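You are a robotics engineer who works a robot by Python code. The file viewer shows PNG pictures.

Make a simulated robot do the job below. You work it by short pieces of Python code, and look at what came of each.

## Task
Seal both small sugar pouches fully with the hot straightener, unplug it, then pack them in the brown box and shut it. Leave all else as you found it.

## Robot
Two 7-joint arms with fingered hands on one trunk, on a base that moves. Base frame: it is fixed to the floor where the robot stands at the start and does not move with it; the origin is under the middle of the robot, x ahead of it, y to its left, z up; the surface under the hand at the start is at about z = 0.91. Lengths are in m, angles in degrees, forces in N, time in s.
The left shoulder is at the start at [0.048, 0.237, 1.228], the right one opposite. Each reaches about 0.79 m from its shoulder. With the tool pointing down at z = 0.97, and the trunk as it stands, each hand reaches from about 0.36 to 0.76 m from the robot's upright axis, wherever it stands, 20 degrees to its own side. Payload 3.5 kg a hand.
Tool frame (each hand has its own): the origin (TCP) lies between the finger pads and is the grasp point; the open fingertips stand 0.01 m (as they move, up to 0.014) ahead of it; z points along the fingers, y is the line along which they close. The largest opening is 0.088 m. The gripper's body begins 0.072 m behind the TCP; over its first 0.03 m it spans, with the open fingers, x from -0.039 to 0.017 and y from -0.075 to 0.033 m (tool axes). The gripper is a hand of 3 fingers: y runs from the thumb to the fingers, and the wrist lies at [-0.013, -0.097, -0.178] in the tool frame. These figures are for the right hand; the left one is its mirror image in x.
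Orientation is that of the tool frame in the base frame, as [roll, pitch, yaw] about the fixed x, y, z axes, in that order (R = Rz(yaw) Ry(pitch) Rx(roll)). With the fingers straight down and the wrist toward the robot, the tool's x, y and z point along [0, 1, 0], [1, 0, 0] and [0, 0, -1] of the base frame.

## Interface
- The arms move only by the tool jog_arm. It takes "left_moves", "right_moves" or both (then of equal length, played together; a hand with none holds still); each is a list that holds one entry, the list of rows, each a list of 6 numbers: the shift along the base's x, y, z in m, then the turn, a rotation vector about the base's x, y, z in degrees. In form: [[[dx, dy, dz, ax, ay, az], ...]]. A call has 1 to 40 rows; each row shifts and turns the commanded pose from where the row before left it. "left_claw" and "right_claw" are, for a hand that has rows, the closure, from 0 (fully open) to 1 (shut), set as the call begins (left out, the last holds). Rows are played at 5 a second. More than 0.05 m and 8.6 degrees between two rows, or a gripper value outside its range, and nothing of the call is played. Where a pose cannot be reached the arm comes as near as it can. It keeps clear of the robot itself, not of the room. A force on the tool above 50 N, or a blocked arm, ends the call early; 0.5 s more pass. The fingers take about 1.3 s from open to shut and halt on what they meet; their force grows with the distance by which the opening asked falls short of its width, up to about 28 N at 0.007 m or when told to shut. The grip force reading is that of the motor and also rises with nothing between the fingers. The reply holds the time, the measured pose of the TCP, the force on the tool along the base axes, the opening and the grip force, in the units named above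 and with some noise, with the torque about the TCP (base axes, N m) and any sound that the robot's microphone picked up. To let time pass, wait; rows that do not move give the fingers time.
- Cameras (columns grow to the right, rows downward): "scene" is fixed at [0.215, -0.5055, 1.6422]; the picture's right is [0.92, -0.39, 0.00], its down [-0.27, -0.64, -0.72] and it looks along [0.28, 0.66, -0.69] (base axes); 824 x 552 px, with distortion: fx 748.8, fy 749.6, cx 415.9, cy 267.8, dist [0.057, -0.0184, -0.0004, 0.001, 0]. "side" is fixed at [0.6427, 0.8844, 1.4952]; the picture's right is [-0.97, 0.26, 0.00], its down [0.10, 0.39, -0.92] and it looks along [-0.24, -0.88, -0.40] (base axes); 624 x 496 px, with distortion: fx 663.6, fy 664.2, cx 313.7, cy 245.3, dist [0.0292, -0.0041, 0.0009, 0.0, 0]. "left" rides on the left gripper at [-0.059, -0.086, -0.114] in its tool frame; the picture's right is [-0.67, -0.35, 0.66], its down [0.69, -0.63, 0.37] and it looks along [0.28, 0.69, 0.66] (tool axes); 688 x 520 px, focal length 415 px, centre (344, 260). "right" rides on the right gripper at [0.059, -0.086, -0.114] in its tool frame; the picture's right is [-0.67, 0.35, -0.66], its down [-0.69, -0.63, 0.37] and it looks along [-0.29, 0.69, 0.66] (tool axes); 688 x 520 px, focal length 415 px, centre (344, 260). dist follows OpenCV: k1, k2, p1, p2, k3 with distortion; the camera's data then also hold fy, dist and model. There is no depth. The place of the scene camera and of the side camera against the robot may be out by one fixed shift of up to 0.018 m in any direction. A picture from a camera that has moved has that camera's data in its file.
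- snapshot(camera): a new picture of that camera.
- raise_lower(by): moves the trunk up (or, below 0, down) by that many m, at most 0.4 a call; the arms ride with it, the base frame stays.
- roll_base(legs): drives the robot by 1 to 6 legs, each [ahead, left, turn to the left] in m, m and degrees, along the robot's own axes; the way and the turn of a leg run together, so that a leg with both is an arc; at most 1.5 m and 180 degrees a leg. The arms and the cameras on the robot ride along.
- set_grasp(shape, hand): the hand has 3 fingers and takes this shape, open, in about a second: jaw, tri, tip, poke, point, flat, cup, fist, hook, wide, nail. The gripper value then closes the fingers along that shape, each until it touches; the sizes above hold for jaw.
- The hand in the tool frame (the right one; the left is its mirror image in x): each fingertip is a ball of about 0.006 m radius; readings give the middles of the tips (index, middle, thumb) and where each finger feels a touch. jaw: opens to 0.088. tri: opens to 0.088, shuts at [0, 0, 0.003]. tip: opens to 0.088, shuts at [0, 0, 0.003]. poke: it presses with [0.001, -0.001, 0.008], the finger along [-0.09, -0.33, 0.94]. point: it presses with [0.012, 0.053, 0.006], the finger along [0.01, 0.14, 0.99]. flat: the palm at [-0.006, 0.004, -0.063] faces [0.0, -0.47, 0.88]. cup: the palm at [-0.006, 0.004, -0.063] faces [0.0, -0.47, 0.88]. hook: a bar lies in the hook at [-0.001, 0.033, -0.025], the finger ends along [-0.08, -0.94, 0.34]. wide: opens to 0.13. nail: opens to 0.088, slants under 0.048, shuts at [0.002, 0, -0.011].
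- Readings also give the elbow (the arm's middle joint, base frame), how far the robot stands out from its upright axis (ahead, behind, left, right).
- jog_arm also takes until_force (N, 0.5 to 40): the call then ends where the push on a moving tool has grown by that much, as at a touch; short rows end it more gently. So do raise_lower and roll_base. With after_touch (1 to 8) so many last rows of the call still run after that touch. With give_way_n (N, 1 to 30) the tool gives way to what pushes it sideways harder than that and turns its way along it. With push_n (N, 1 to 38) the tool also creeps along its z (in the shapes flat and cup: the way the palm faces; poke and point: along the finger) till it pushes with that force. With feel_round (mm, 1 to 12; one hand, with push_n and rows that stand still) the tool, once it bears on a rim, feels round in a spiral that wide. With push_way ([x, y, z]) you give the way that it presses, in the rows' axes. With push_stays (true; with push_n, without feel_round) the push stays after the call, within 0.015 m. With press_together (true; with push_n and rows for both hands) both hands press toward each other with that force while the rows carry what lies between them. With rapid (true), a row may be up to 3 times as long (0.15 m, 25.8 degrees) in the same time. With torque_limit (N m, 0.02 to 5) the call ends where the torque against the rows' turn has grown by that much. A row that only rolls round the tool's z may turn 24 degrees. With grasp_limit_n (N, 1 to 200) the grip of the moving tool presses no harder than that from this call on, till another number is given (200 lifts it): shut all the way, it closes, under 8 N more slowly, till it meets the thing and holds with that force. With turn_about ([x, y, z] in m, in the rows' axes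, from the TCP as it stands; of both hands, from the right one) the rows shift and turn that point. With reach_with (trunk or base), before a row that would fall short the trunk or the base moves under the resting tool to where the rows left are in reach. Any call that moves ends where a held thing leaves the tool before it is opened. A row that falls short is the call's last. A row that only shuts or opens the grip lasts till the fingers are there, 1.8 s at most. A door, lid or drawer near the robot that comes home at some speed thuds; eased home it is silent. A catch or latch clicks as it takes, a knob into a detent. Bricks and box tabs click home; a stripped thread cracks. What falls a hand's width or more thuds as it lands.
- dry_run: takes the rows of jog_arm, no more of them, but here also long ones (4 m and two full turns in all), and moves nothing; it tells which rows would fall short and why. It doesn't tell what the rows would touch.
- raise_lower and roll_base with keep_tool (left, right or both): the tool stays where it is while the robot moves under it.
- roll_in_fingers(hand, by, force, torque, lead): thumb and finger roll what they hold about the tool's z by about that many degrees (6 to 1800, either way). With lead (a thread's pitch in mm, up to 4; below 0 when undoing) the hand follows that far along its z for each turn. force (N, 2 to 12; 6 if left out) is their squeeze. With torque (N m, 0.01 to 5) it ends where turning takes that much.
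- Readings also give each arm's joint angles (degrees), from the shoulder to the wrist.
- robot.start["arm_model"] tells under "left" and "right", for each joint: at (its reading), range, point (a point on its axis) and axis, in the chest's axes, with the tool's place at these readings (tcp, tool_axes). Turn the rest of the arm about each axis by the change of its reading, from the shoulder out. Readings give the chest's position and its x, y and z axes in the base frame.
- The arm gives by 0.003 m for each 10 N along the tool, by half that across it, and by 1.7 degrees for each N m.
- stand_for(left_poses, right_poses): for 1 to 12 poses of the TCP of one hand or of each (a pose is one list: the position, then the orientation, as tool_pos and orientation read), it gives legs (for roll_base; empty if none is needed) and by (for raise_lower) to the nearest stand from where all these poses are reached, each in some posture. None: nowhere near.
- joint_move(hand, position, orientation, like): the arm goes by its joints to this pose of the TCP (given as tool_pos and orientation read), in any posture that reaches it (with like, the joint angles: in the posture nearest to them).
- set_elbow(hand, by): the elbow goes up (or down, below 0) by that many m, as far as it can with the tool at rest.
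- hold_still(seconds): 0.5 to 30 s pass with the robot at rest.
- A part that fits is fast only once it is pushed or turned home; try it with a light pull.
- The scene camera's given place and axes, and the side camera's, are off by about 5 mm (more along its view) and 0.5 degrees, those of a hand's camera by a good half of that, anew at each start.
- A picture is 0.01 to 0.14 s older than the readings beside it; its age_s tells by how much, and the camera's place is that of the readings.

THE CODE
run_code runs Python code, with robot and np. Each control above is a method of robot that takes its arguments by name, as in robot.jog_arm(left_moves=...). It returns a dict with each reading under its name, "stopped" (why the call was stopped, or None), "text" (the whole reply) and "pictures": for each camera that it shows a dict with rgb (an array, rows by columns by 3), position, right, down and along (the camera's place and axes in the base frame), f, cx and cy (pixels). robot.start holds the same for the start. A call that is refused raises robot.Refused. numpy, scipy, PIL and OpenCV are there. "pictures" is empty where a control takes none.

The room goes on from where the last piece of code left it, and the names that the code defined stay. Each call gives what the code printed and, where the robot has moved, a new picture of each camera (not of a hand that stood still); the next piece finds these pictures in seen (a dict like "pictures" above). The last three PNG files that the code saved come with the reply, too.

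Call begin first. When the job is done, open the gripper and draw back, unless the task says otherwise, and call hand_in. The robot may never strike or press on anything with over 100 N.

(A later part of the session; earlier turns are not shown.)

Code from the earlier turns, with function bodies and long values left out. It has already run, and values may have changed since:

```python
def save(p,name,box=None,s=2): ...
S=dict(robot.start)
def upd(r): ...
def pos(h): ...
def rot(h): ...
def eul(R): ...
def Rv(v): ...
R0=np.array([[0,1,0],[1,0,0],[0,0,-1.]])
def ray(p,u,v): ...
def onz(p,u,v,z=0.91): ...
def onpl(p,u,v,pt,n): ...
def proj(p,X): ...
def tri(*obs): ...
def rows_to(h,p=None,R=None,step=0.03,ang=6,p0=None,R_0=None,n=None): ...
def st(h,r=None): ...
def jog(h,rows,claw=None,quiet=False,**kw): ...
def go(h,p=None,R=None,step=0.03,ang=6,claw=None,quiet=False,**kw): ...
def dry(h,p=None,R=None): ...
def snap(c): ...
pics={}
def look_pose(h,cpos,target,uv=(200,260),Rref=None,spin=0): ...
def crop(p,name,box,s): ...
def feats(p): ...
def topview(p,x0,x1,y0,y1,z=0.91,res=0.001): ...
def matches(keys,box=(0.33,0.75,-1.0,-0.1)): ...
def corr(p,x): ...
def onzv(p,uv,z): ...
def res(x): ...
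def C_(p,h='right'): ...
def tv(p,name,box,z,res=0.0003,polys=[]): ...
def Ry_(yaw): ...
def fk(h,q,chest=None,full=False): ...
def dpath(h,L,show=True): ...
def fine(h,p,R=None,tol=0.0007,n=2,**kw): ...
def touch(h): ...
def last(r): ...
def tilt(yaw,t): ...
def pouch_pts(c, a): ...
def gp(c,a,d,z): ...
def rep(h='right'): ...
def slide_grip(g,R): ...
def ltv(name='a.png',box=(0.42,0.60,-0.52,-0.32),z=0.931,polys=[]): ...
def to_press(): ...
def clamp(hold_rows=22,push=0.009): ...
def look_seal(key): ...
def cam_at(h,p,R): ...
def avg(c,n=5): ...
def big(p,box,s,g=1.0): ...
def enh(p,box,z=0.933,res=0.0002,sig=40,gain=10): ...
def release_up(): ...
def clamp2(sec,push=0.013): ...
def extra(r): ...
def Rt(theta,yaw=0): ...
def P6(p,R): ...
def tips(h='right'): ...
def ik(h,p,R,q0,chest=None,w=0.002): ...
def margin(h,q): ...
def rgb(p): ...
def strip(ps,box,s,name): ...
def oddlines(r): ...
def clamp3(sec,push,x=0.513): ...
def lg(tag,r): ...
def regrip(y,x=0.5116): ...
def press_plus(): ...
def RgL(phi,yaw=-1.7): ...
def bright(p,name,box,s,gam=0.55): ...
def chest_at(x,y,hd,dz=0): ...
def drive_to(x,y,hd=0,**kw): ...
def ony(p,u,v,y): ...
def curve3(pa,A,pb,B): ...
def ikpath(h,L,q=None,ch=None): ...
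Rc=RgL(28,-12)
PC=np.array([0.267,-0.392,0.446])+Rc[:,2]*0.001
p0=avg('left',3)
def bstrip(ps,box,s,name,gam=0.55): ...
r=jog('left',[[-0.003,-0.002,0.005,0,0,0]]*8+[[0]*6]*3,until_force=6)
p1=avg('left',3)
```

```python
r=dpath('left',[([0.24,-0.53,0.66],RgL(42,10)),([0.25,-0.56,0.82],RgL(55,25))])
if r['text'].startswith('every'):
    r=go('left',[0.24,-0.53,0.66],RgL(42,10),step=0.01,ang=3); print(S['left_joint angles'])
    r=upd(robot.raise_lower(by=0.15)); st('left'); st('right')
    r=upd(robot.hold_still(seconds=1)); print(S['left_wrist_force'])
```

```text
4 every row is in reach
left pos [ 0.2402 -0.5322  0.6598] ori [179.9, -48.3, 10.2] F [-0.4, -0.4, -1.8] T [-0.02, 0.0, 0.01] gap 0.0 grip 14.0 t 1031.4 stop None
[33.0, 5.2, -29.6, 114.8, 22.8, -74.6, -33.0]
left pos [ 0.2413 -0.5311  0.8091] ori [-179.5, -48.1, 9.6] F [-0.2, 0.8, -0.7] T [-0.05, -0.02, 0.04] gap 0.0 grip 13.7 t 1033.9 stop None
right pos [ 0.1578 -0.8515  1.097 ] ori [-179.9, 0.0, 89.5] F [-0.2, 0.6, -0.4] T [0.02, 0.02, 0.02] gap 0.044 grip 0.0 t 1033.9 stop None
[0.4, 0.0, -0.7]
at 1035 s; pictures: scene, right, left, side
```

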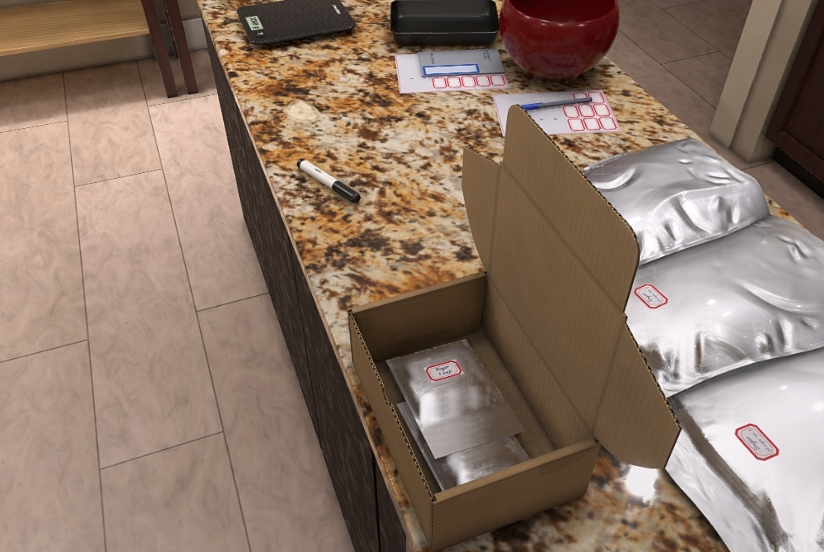

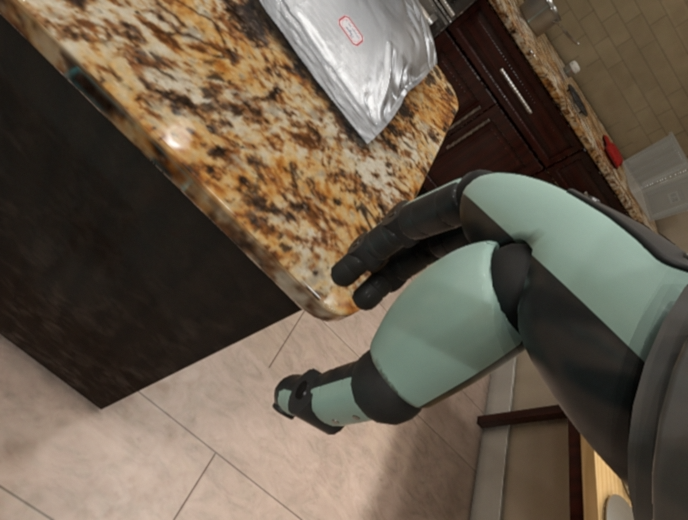

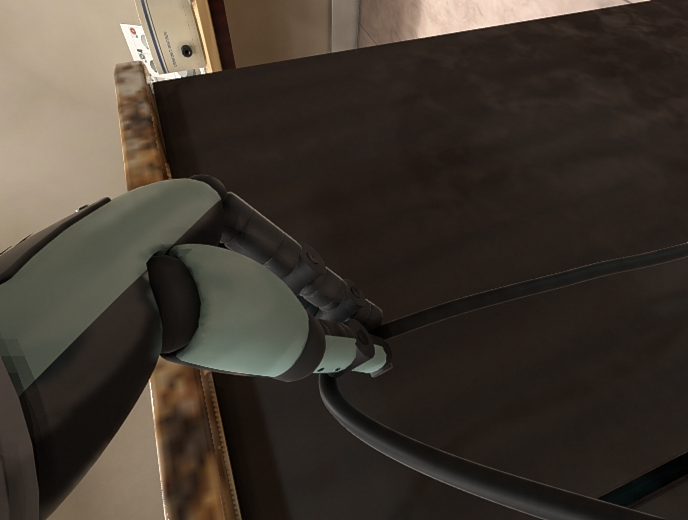

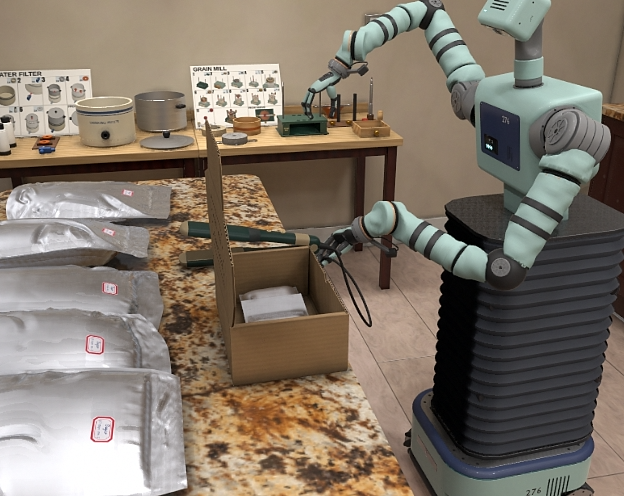

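```python
LH=[([0.24,-0.55,1.0],RgL(60,25)),([0.25,-0.54,1.27],RgL(70,45))]
r=dpath('left',LH)
if r['text'].startswith('every'):
    for P_,R_ in LH:
        r=go('left',P_,R_,step=0.012,ang=3)
    r=upd(robot.hold_still(seconds=2)); print(S['left_wrist_force'],S['left_joint angles'])
p,R=look_pose('right',(0.02,-0.78,1.0),(0.25,-0.54,0.45),uv=(150,200),Rref=R0)
print(p,eul(R)); r=dpath('right',[(p,R)])
```

```text
4 every row is in reach
left pos [ 0.2392 -0.5503  1.0015] ori [180.0, -30.3, 25.4] F [0.2, -0.3, -0.7] T [-0.05, -0.02, 0.0] gap 0.0 grip 14.0 t 1038.7 stop None
left pos [ 0.251  -0.5405  1.27  ] ori [179.9, -19.6, 44.8] F [-0.2, 0.4, -1.3] T [0.0, -0.02, 0.02] gap 0.0 grip 14.2 t 1044.3 stop None
[0.0, 0.1, -1.4] [107.6, 17.2, -22.9, 69.5, 98.1, -138.3, 54.9]
[ 0.0875 -0.798   0.8636] [-170.2199  -13.0749   98.7538]
2 every row is in reach
at 1047 s; pictures: scene, left, side
```

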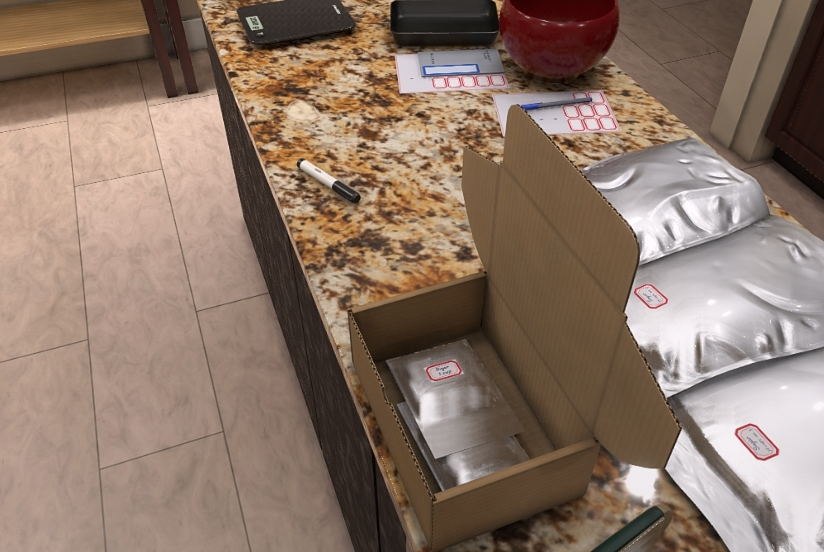

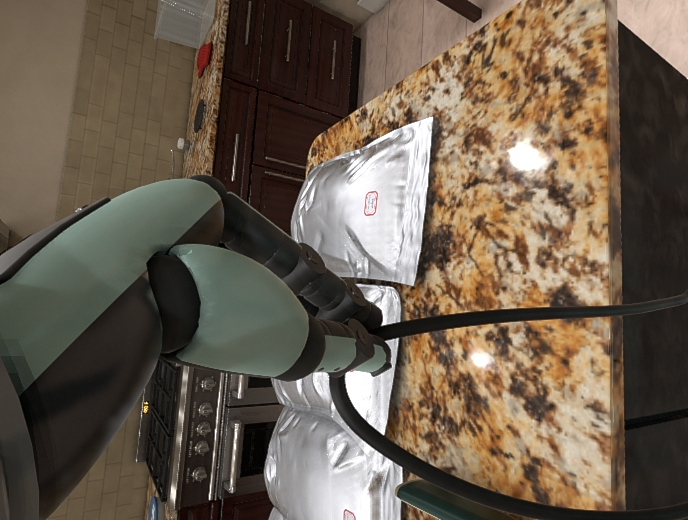

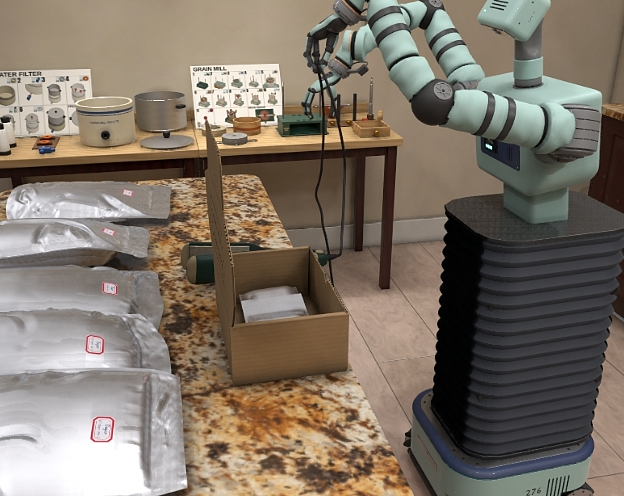

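```python
p,R=look_pose('right',(0.20,-0.72,1.22),(0.42,-0.38,0.93),uv=(190,190),Rref=R0)
print(p,eul(R)); r=dpath('right',[(p,R)])
crop(snap('side'),'b.png',(160,180,380,330),5)
```

```text
[ 0.2855 -0.6763  1.1006] [173.9424 -29.6525 116.4728]
3 right hand would fall short: row 3 (row 3: joint 1, 2 at its end (1 is at the shoulder); short by 0.014 m and 2.0 degrees; another posture of the arm reaches the last pose; with reach_with the robot looks for a place from which the rows are in reach)
at 1051 s; pictures: scene, side, b.png
```

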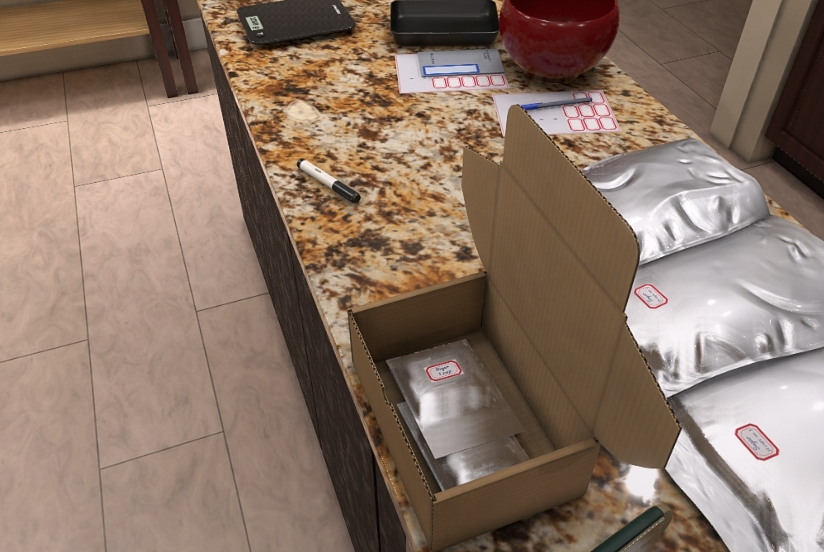

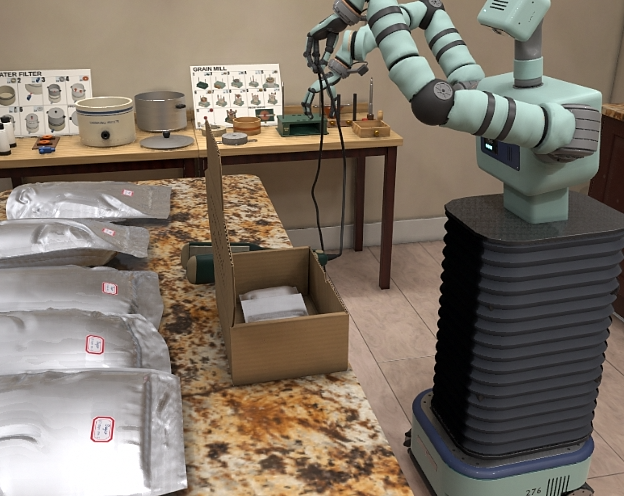

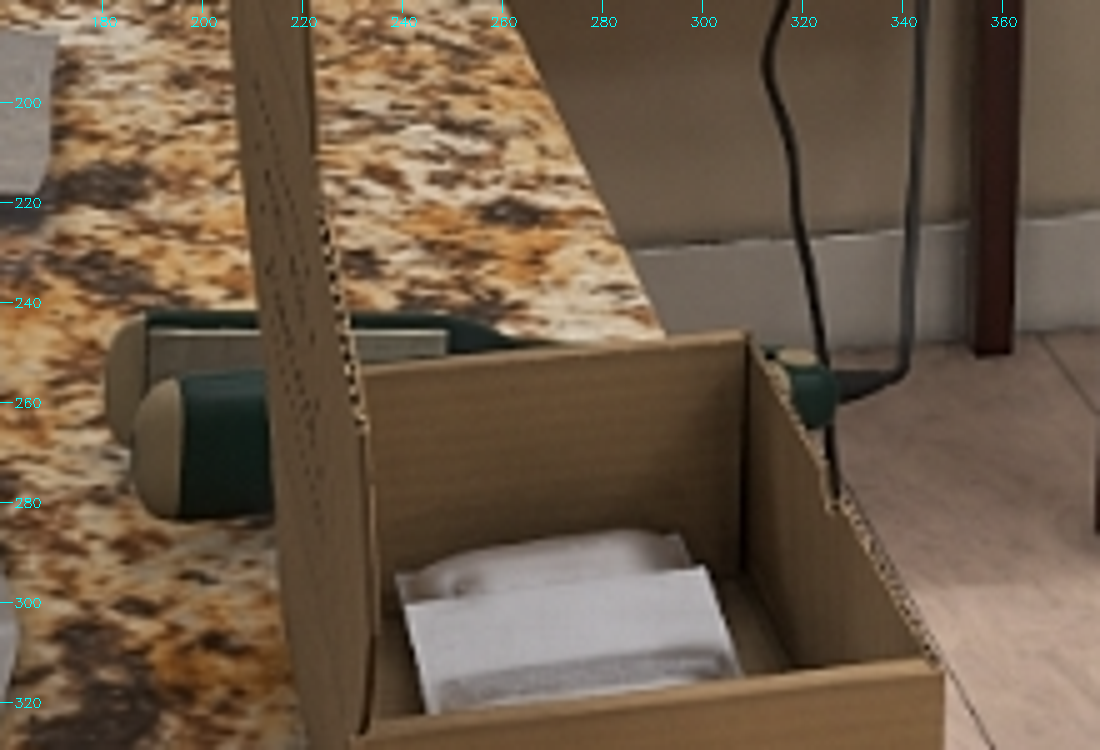

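```python
qa=np.array(S['right_joint angles']); print(qa)
tgt=[0.20,-0.86,1.10]
qb,e1,e2=ik('right',tgt,R0,[80,70,-45,120,101,-100,100]); print(np.round(qb),e1,e2)
for s in np.linspace(0,1,7):
    pp,RR,pts=fk('right',qa+(qb-qa)*s,full=True); print(np.round(pp,2),np.round(pts[3],2),np.round(pts[5],2))
```

```text
[  3.3 133.1   8.6 118.2 116.8 -48.6  55.8]
[ 67.  92. -38. 112. 107. -89.  67.] 6.386848959276077e-06 0.0029903646377522925
[ 0.15 -0.85  1.1 ] [-0.2  -0.97  1.35] [ 0.06 -0.86  1.28]
[ 0.15 -0.88  1.11] [-0.22 -1.    1.32] [ 0.05 -0.89  1.29]
[ 0.15 -0.9   1.12] [-0.22 -1.02  1.29] [ 0.05 -0.91  1.29]
[ 0.16 -0.91  1.11] [-0.21 -1.03  1.26] [ 0.05 -0.92  1.28]
[ 0.17 -0.9   1.1 ] [-0.19 -1.04  1.23] [ 0.07 -0.92  1.28]
[ 0.18 -0.89  1.1 ] [-0.16 -1.04  1.21] [ 0.08 -0.9   1.28]
[ 0.2  -0.86  1.1 ] [-0.13 -1.03  1.2 ] [ 0.1  -0.87  1.28]
at 1051 s; pictures: none, as the robot has not moved
```

```python
r=upd(robot.joint_move(hand='right',position=tgt,orientation=[180,0,90],like=[float(x) for x in qb])); print(S['right_joint angles'])
p,R=look_pose('right',(0.20,-0.76,1.22),(0.42,-0.38,0.93),uv=(150,150),Rref=R0)
print(p,eul(R)); r=dpath('right',[(p,R)])
if r['text'].startswith('every'):
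    go('right',p,R); pr=avg('right',3); pics['tip1']=pr; save(pr,'a.png',(0,0,400,330),3)
```

```text
[67.5, 92.5, -37.2, 112.5, 108.3, -89.4, 67.5]
[ 0.2868 -0.7247  1.0987] [175.2303 -27.1743 114.0534]
3 every row is in reach
right pos [ 0.2867 -0.7252  1.1015] ori [175.3, -27.2, 114.1] F [0.0, 0.2, 0.7] T [0.0, 0.01, 0.01] gap 0.044 grip 0.0 t 1059.2 stop None
at 1060 s; pictures: scene, right, side, a.png
```

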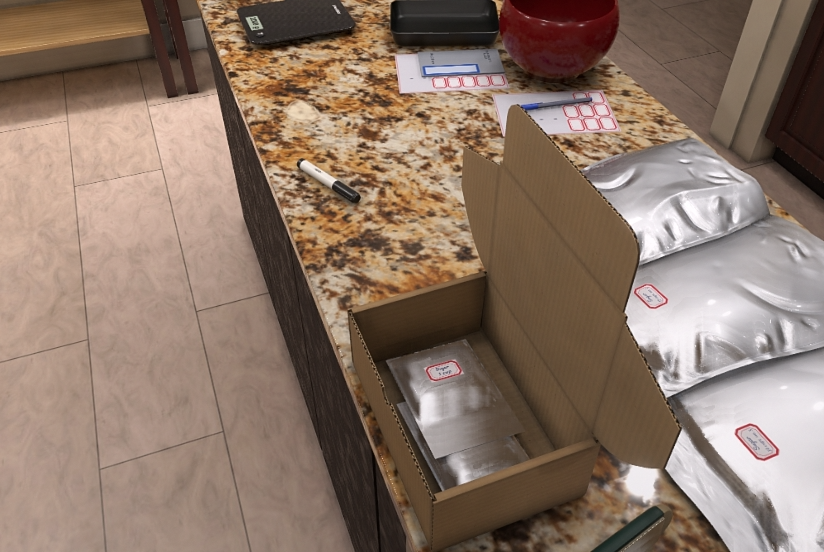

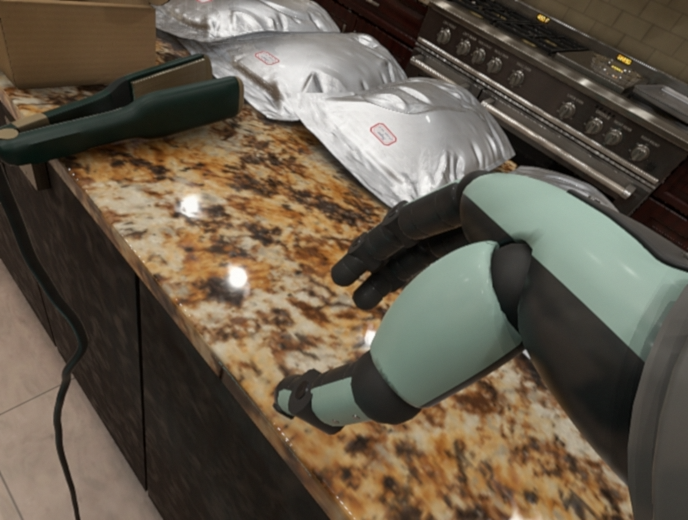

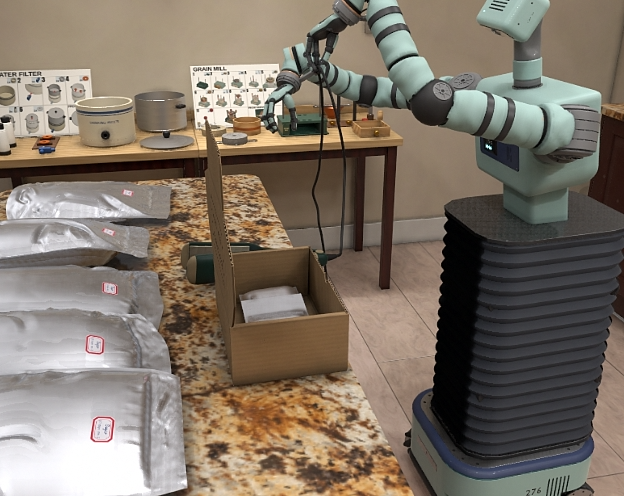

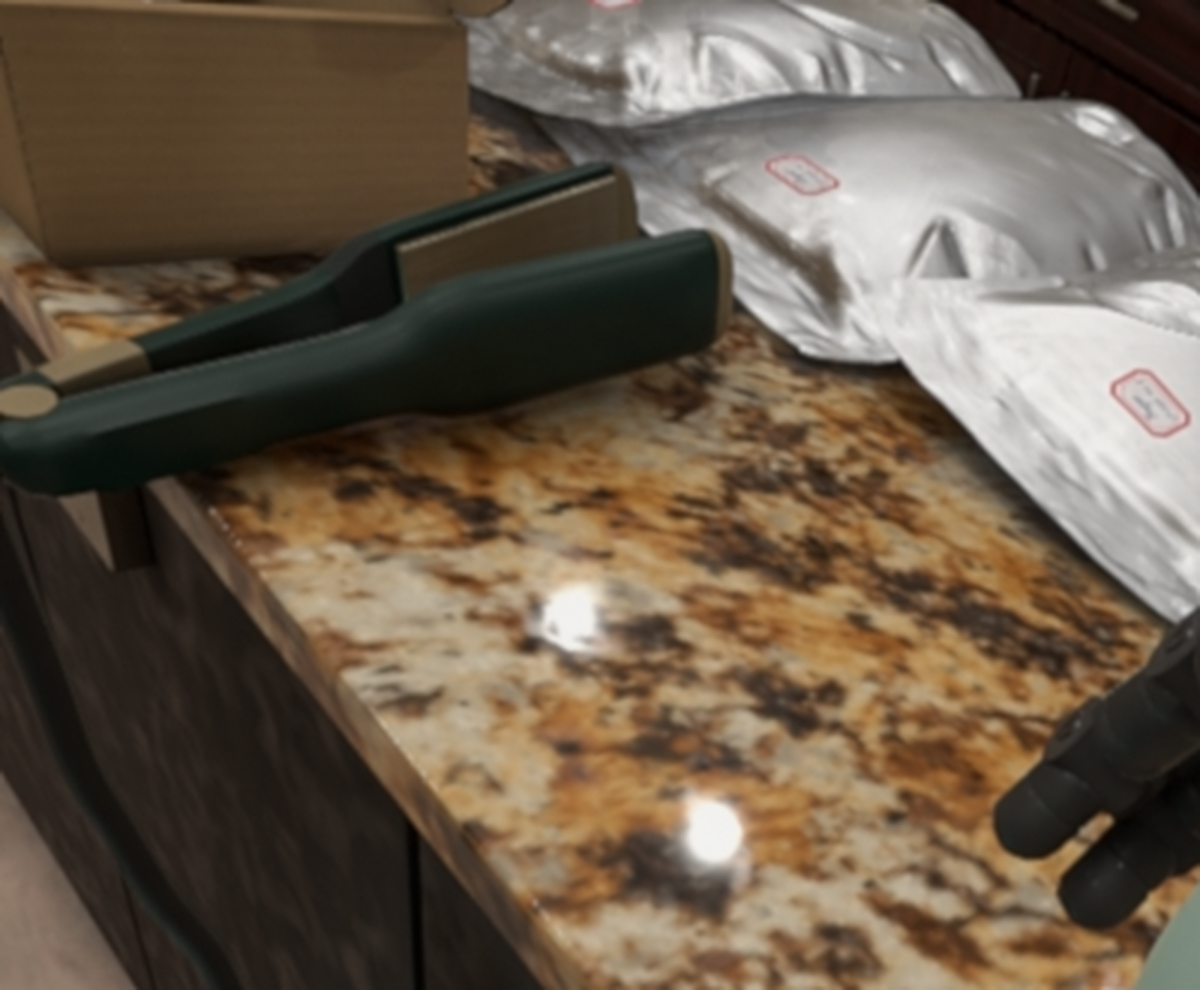

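```python
def RgR(phi,yaw=0):
    z=np.array([np.cos(np.radians(phi)),0,-np.sin(np.radians(phi))]); y=np.array([0,1.,0]); x=np.cross(y,z)
    return Rv([0,0,yaw])@np.c_[x,y,z]
LR=[([0.22,-0.76,1.0],RgR(75,-45)),([0.22,-0.72,0.80],RgR(60,-15))]
r=dpath('right',LR); ikpath('right',LR)
if r['text'].startswith('every'):
    for P_,R_ in LR: go('right',P_,R_,quiet=True)
    st('right'); pr=avg('right',3); bright(pr,'a.png',(0,0,688,520),2)
```

```text
7 every row is in reach
   [ 56.  73. -35. 115.  93. -79.  26.] 0.0 0.0 29 [-0.07 -1.01  1.12] [ 0.13 -0.8   1.18]
   [ 38.  59. -47. 106.  66. -43. -23.] 0.0 0.0 38 [-0.09 -0.98  1.01] [ 0.12 -0.79  0.96]
right pos [ 0.2228 -0.7187  0.8001] ori [179.8, 29.9, 165.1] F [0.1, -0.2, 0.3] T [0.01, -0.03, 0.01] gap 0.044 grip 0.1 t 1067.8 stop None
at 1068 s; pictures: scene, right, side, a.png
```

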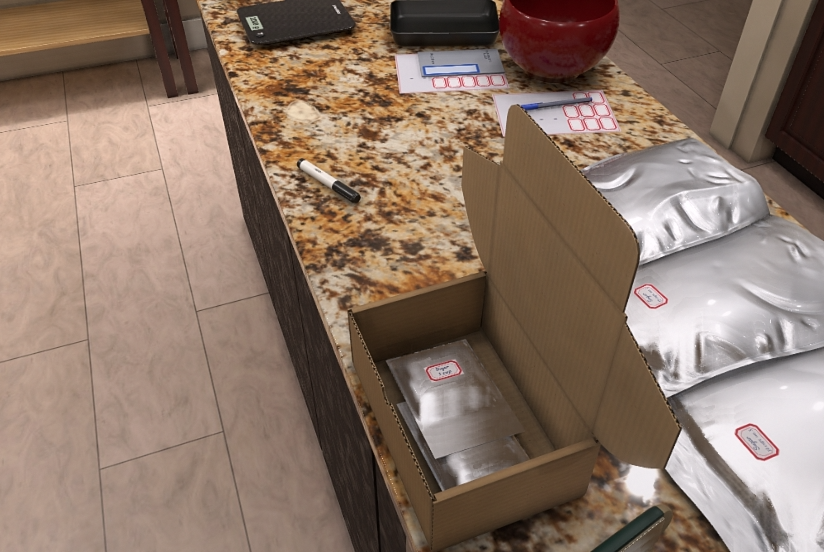

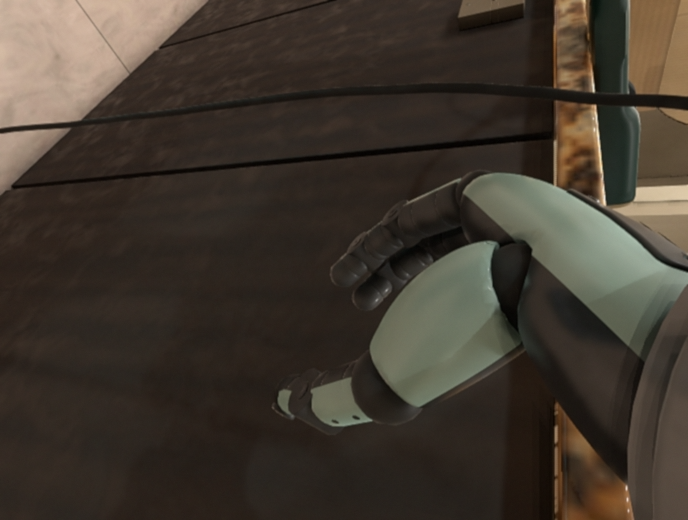

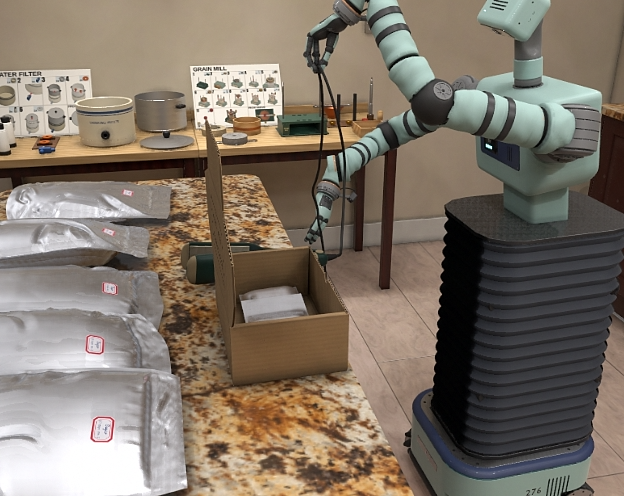

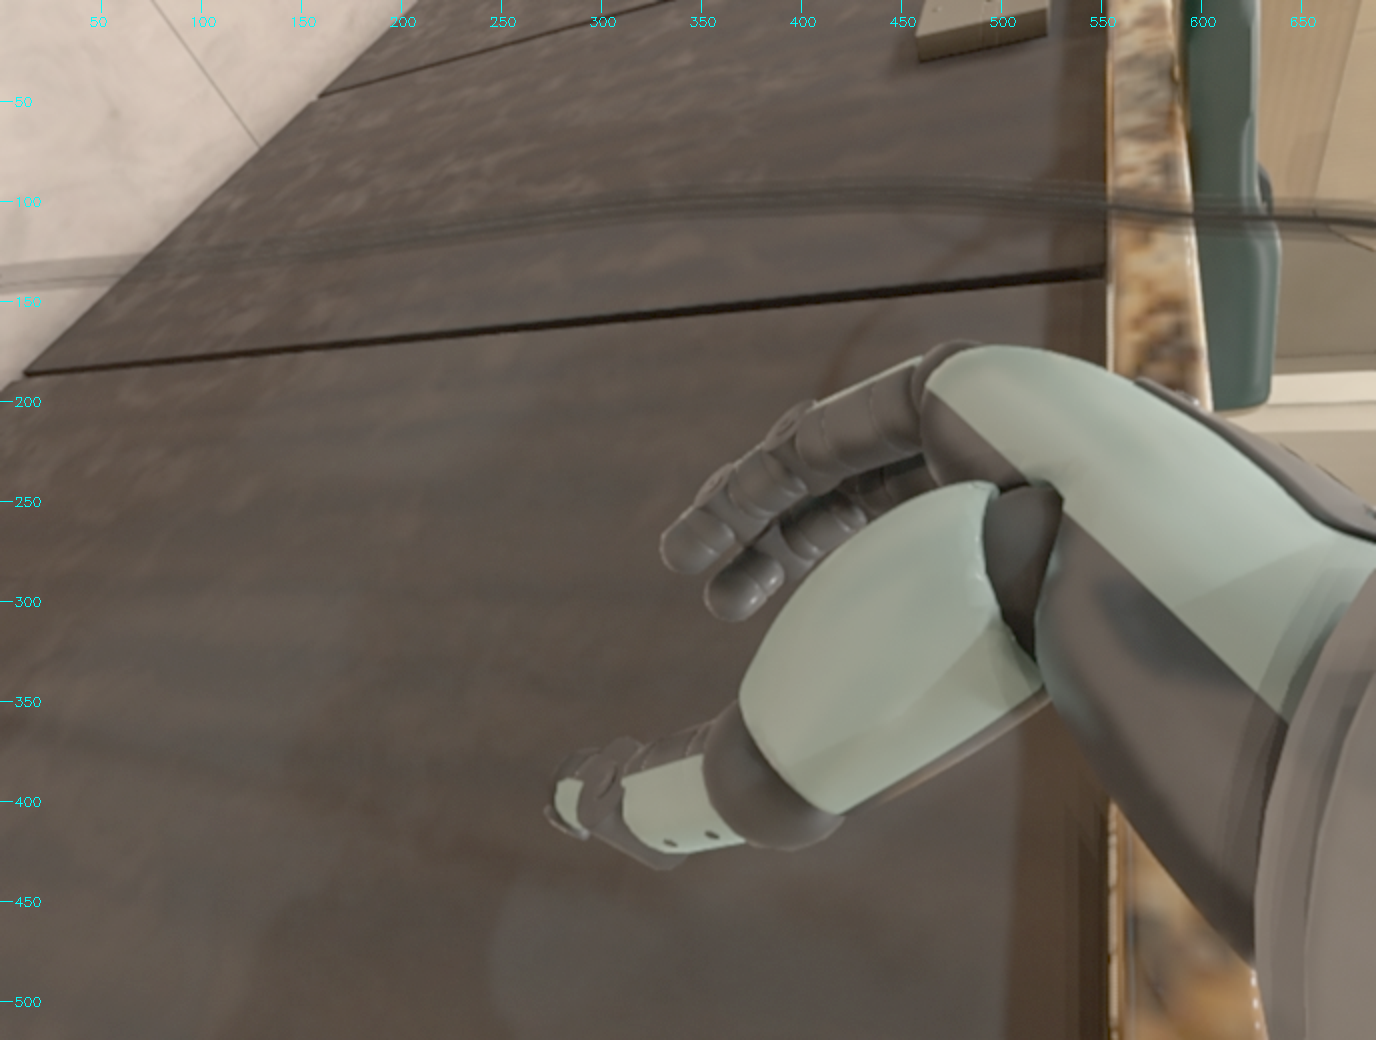

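```python
r=upd(robot.raise_lower(by=-0.13,keep_tool='left')); print(r['stopped']); st('left'); st('right')
LR=[([0.22,-0.70,0.50],RgR(50,-5))]
r=dpath('right',LR); ikpath('right',LR)
if r['text'].startswith('every'):
    go('right',*LR[0]); upd(robot.hold_still(seconds=8)); pr=snap('right'); pics['h1']=pr; bright(pr,'a.png',(0,0,688,520),2)
```

```text
None
left pos [ 0.2518 -0.5412  1.2734] ori [179.9, -19.6, 44.8] F [0.7, 0.3, -1.0] T [-0.03, -0.03, 0.02] gap 0.0 grip 14.3 t 1073.2 stop None
right pos [ 0.2217 -0.7201  0.6714] ori [-179.9, 29.8, 165.1] F [0.6, -0.3, -0.3] T [0.02, -0.02, -0.03] gap 0.044 grip 0.1 t 1073.2 stop None
2 every row is in reach
   [ 36.  51. -56.  92.  34. -13. -34.] 0.0 0.0 52 [-0.07 -0.96  0.79] [ 0.11 -0.79  0.64]
right pos [ 0.2208 -0.701   0.4979] ori [179.5, 40.0, 174.9] F [-0.2, -0.5, -0.6] T [-0.03, 0.01, -0.04] gap 0.044 grip 0.1 t 1075.9 stop None
at 1084 s; pictures: scene, right, side, a.png
```

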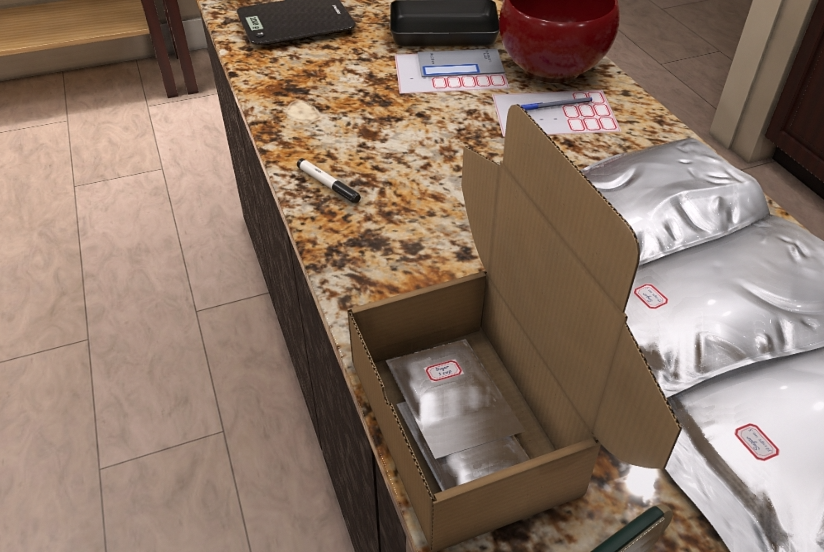

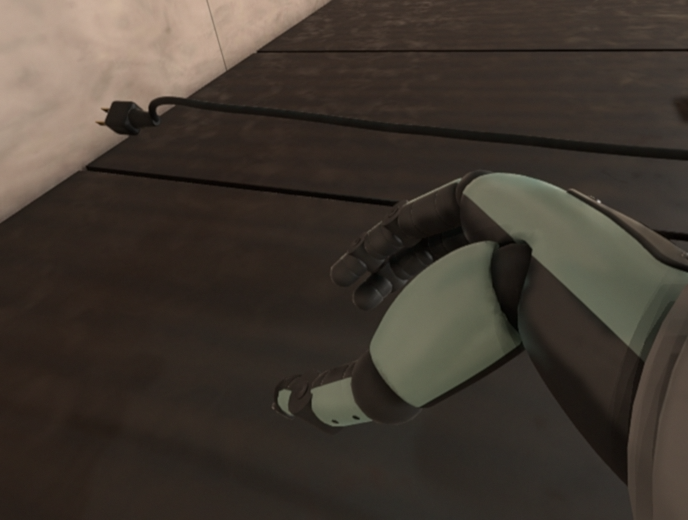

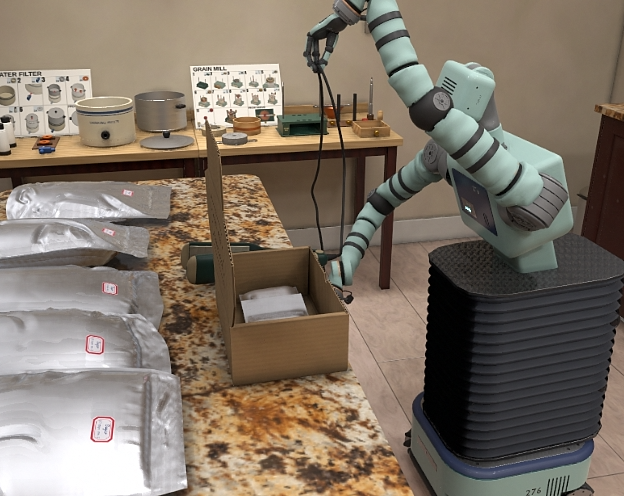

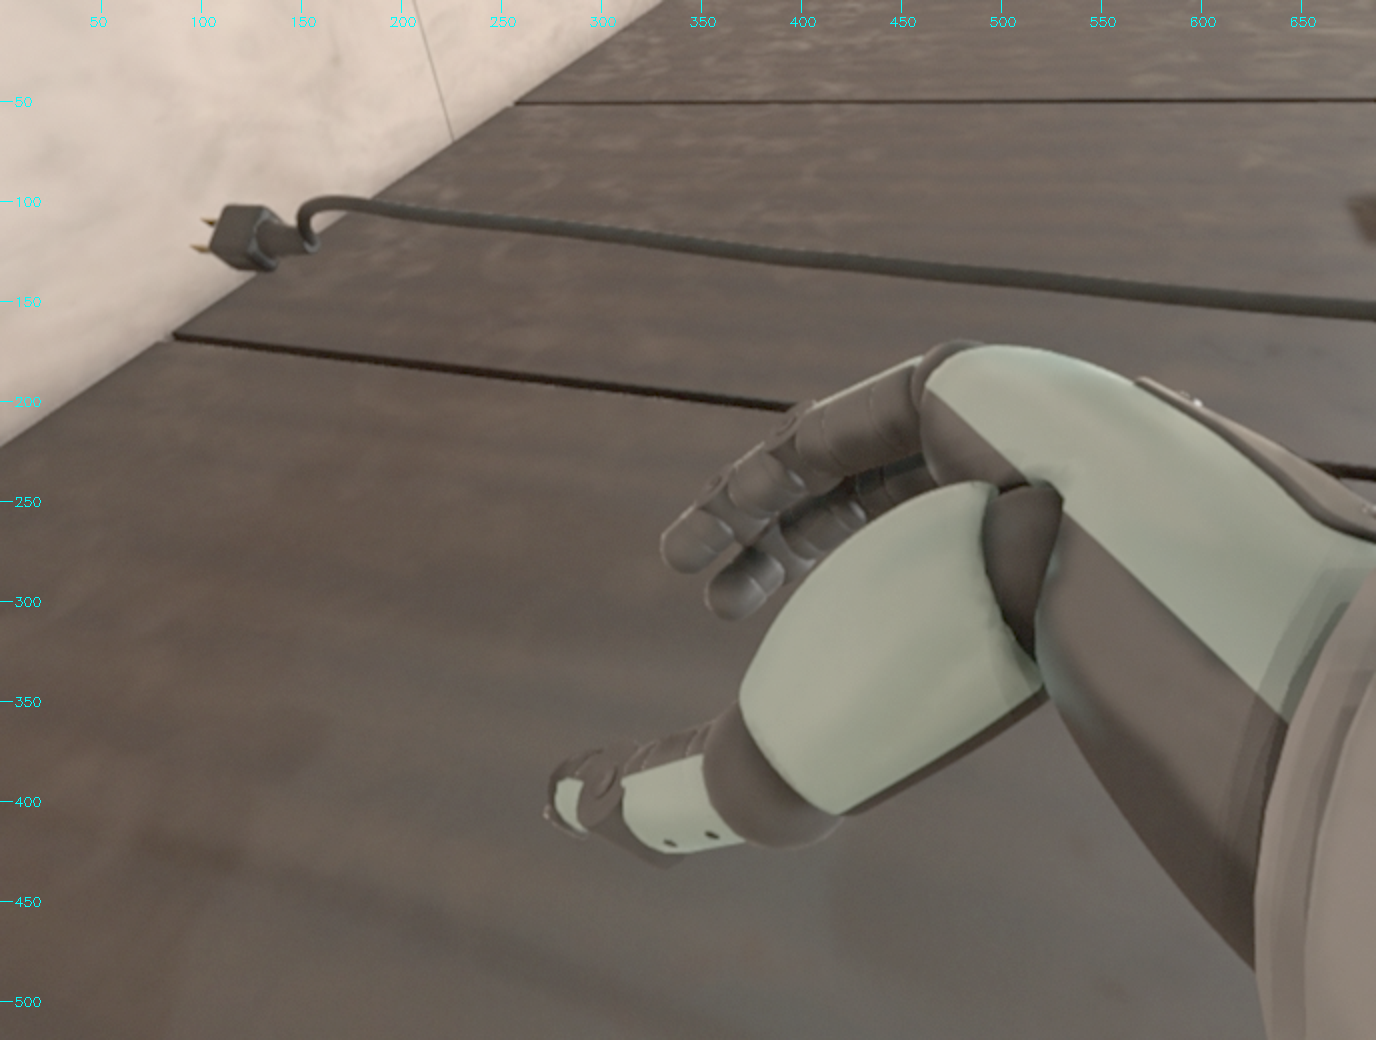

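```python
go('right',[0.15,-0.64,0.50],RgR(45,0),quiet=True)
go('right',[0.15,-0.58,0.48],RgR(40,5)); upd(robot.hold_still(seconds=4))
ps_=[]
for i in range(4):
    ps_.append(snap('right')); upd(robot.hold_still(seconds=0.5))
pics['h2']=ps_[-1]; q=dict(ps_[0]); q['rgb']=np.mean([p['rgb'] for p in ps_],0).astype(np.uint8)
bright(q,'a.png',(0,0,688,520),2); print(S['right_joint angles'])
```

```text
right pos [ 0.1505 -0.5808  0.4812] ori [-179.7, 50.0, -175.0] F [-0.2, -1.0, 0.0] T [-0.01, -0.01, -0.01] gap 0.044 grip 0.2 t 1086.9 stop None
[23.5, 33.2, -50.5, 94.8, 12.1, -15.9, -42.6]
at 1093 s; pictures: scene, right, side, a.png
```

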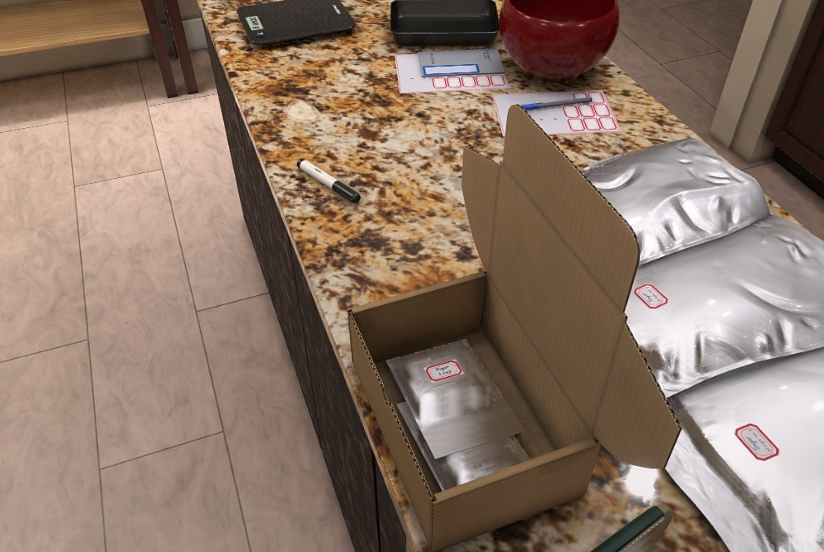

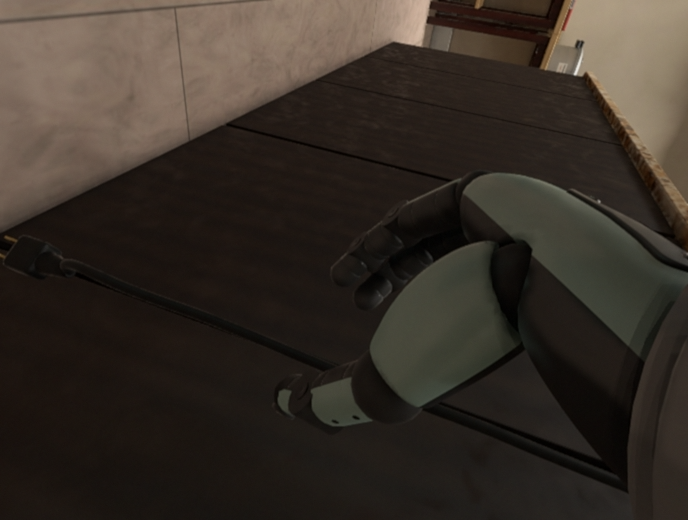

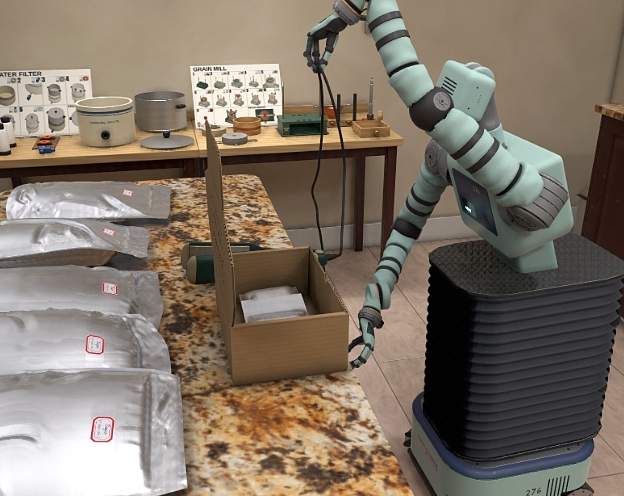

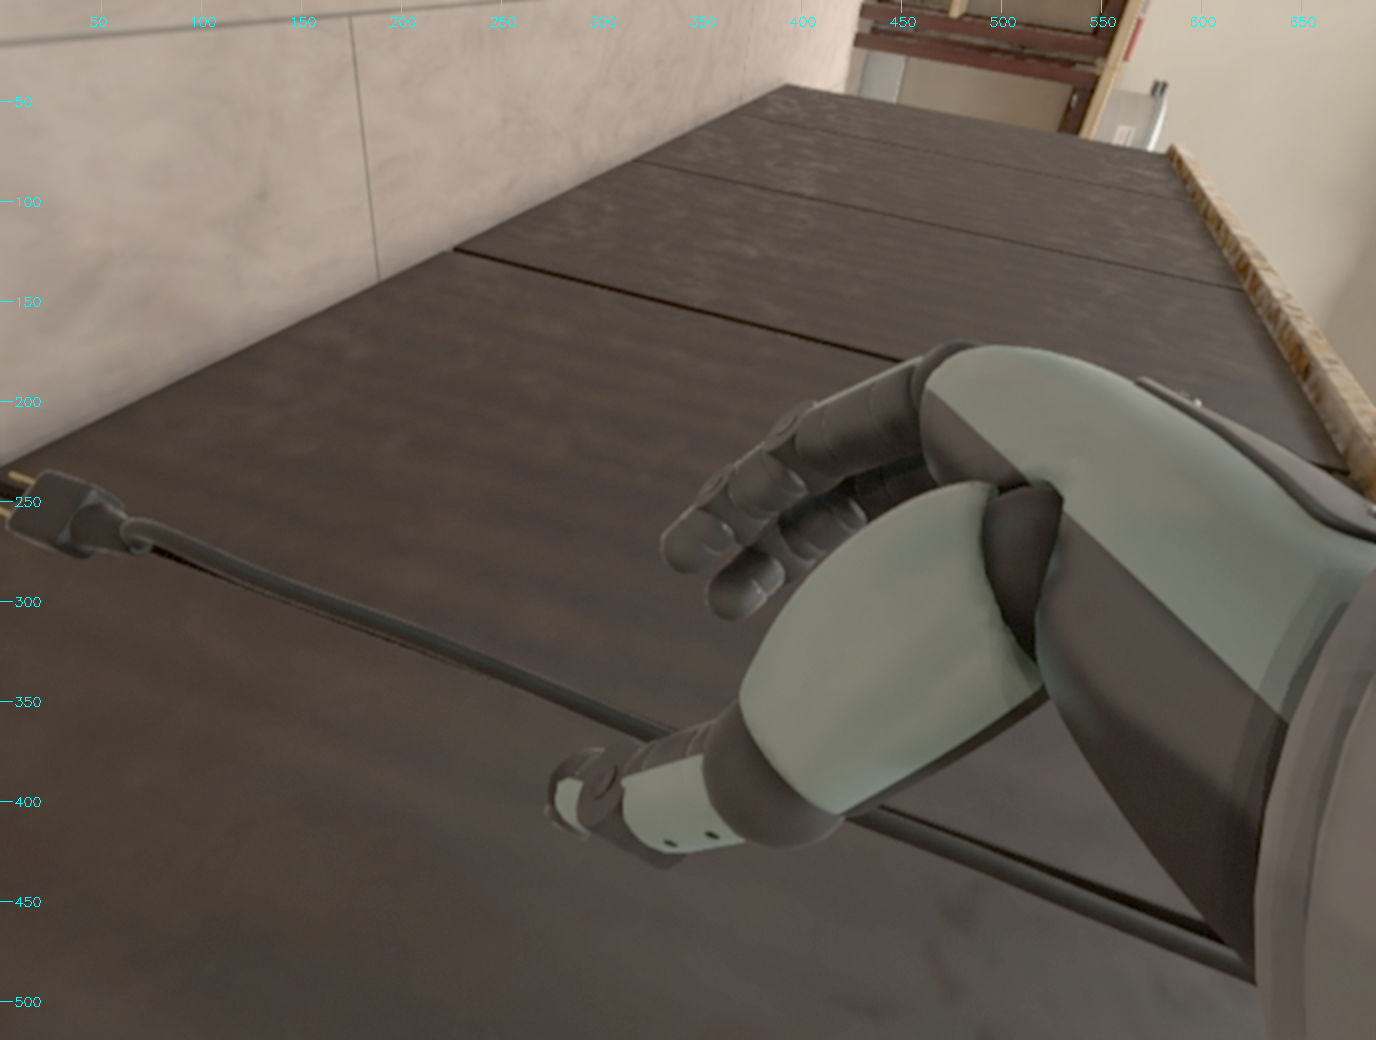

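```python
A=C_(pics['h1']); B=C_(pics['h2'])
print('plug',tri((A,121,117),(B,28,256)))
CO=curve3(B,[(100,277),(150,297.5),(200,316),(250,335),(300,356),(440,412),(500,436)],A,[(170,101),(220,107.5),(300,116),(380,127),(460,134.5),(540,142.5),(620,150),(686,155)])
```

```text
plug (array([ 0.2268, -0.5415,  0.2496]), [0.0006, 0.0006])
(100, 277) [ 0.207 -0.552  0.328] 0.0001
(150, 297.5) [ 0.21  -0.551  0.362] 0.0
(200, 316) [ 0.213 -0.549  0.394] 0.0004
(250, 335) [ 0.216 -0.547  0.426] 0.0005
(300, 356) [ 0.219 -0.546  0.457] 0.0006
(440, 412) [ 0.223 -0.545  0.537] 0.0007
(500, 436) [ 0.225 -0.545  0.568] 0.0001
at 1093 s; pictures: none, as the robot has not moved
```

```python
Rc=RgR(30,10); PC=np.array([0.219,-0.546,0.457])+Rc[:,2]*0.001
r=dpath('right',[(PC-Rc[:,2]*0.05,Rc),(PC,Rc)])
go('right',PC-Rc[:,2]*0.05,Rc,step=0.015,quiet=True); fine('right',PC-Rc[:,2]*0.05,Rc,n=1)
go('right',PC,Rc,step=0.008); fine('right',PC,Rc)
p0=avg('right',3)
r=jog('right',[[0]*6]*6,claw=1.0,grasp_limit_n=14); print(S['right_fingertips'])
r=jog('right',[[0,-0.004,0.006,0,0,0]]*8+[[0]*6]*3,until_force=6); print(r.get('right_mean force'),r.get('left_mean force'))
p1=avg('right',3)
bstrip([p0,p1],(100,150,560,500),2,'a.png')
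```

```text
2 every row is in reach
right pos [ 0.1759 -0.5535  0.4808] ori [179.5, 59.8, -170.4] F [0.4, 0.1, -0.1] T [-0.01, 0.01, -0.04] gap 0.044 grip 0.1 t 1094.5 stop None
right pos [ 0.2198 -0.5462  0.4557] ori [179.4, 60.2, -170.4] F [-0.4, 0.1, -0.1] T [-0.03, -0.01, -0.02] gap 0.044 grip 0.0 t 1096.3 stop None
right pos [ 0.2209 -0.5457  0.458 ] ori [-179.7, 59.9, -169.6] F [-1.0, 0.5, 0.0] T [0.02, 0.02, -0.03] gap 0.044 grip 0.1 t 1097.2 stop None
right pos [ 0.2209 -0.5456  0.4581] ori [-179.7, 59.9, -169.6] F [0.2, -0.3, -0.3] T [0.01, 0.0, 0.03] gap 0.0001 grip 14.2 t 1100.4 stop None
[[0.0059, 0.0066, 0.0045], [-0.0062, -0.0014, 0.0029], [0.0011, -0.0034, 0.0049]]
right pos [ 0.2212 -0.5782  0.5056] ori [-179.7, 59.9, -169.6] F [-0.2, 0.6, -0.4] T [-0.02, 0.06, 0.0] gap 0.0001 grip 14.4 t 1103.6 stop None
[-0.2, -0.23, -0.29] [0.25, -0.38, -0.38]
at 1104 s; pictures: scene, right, side, a.png
```

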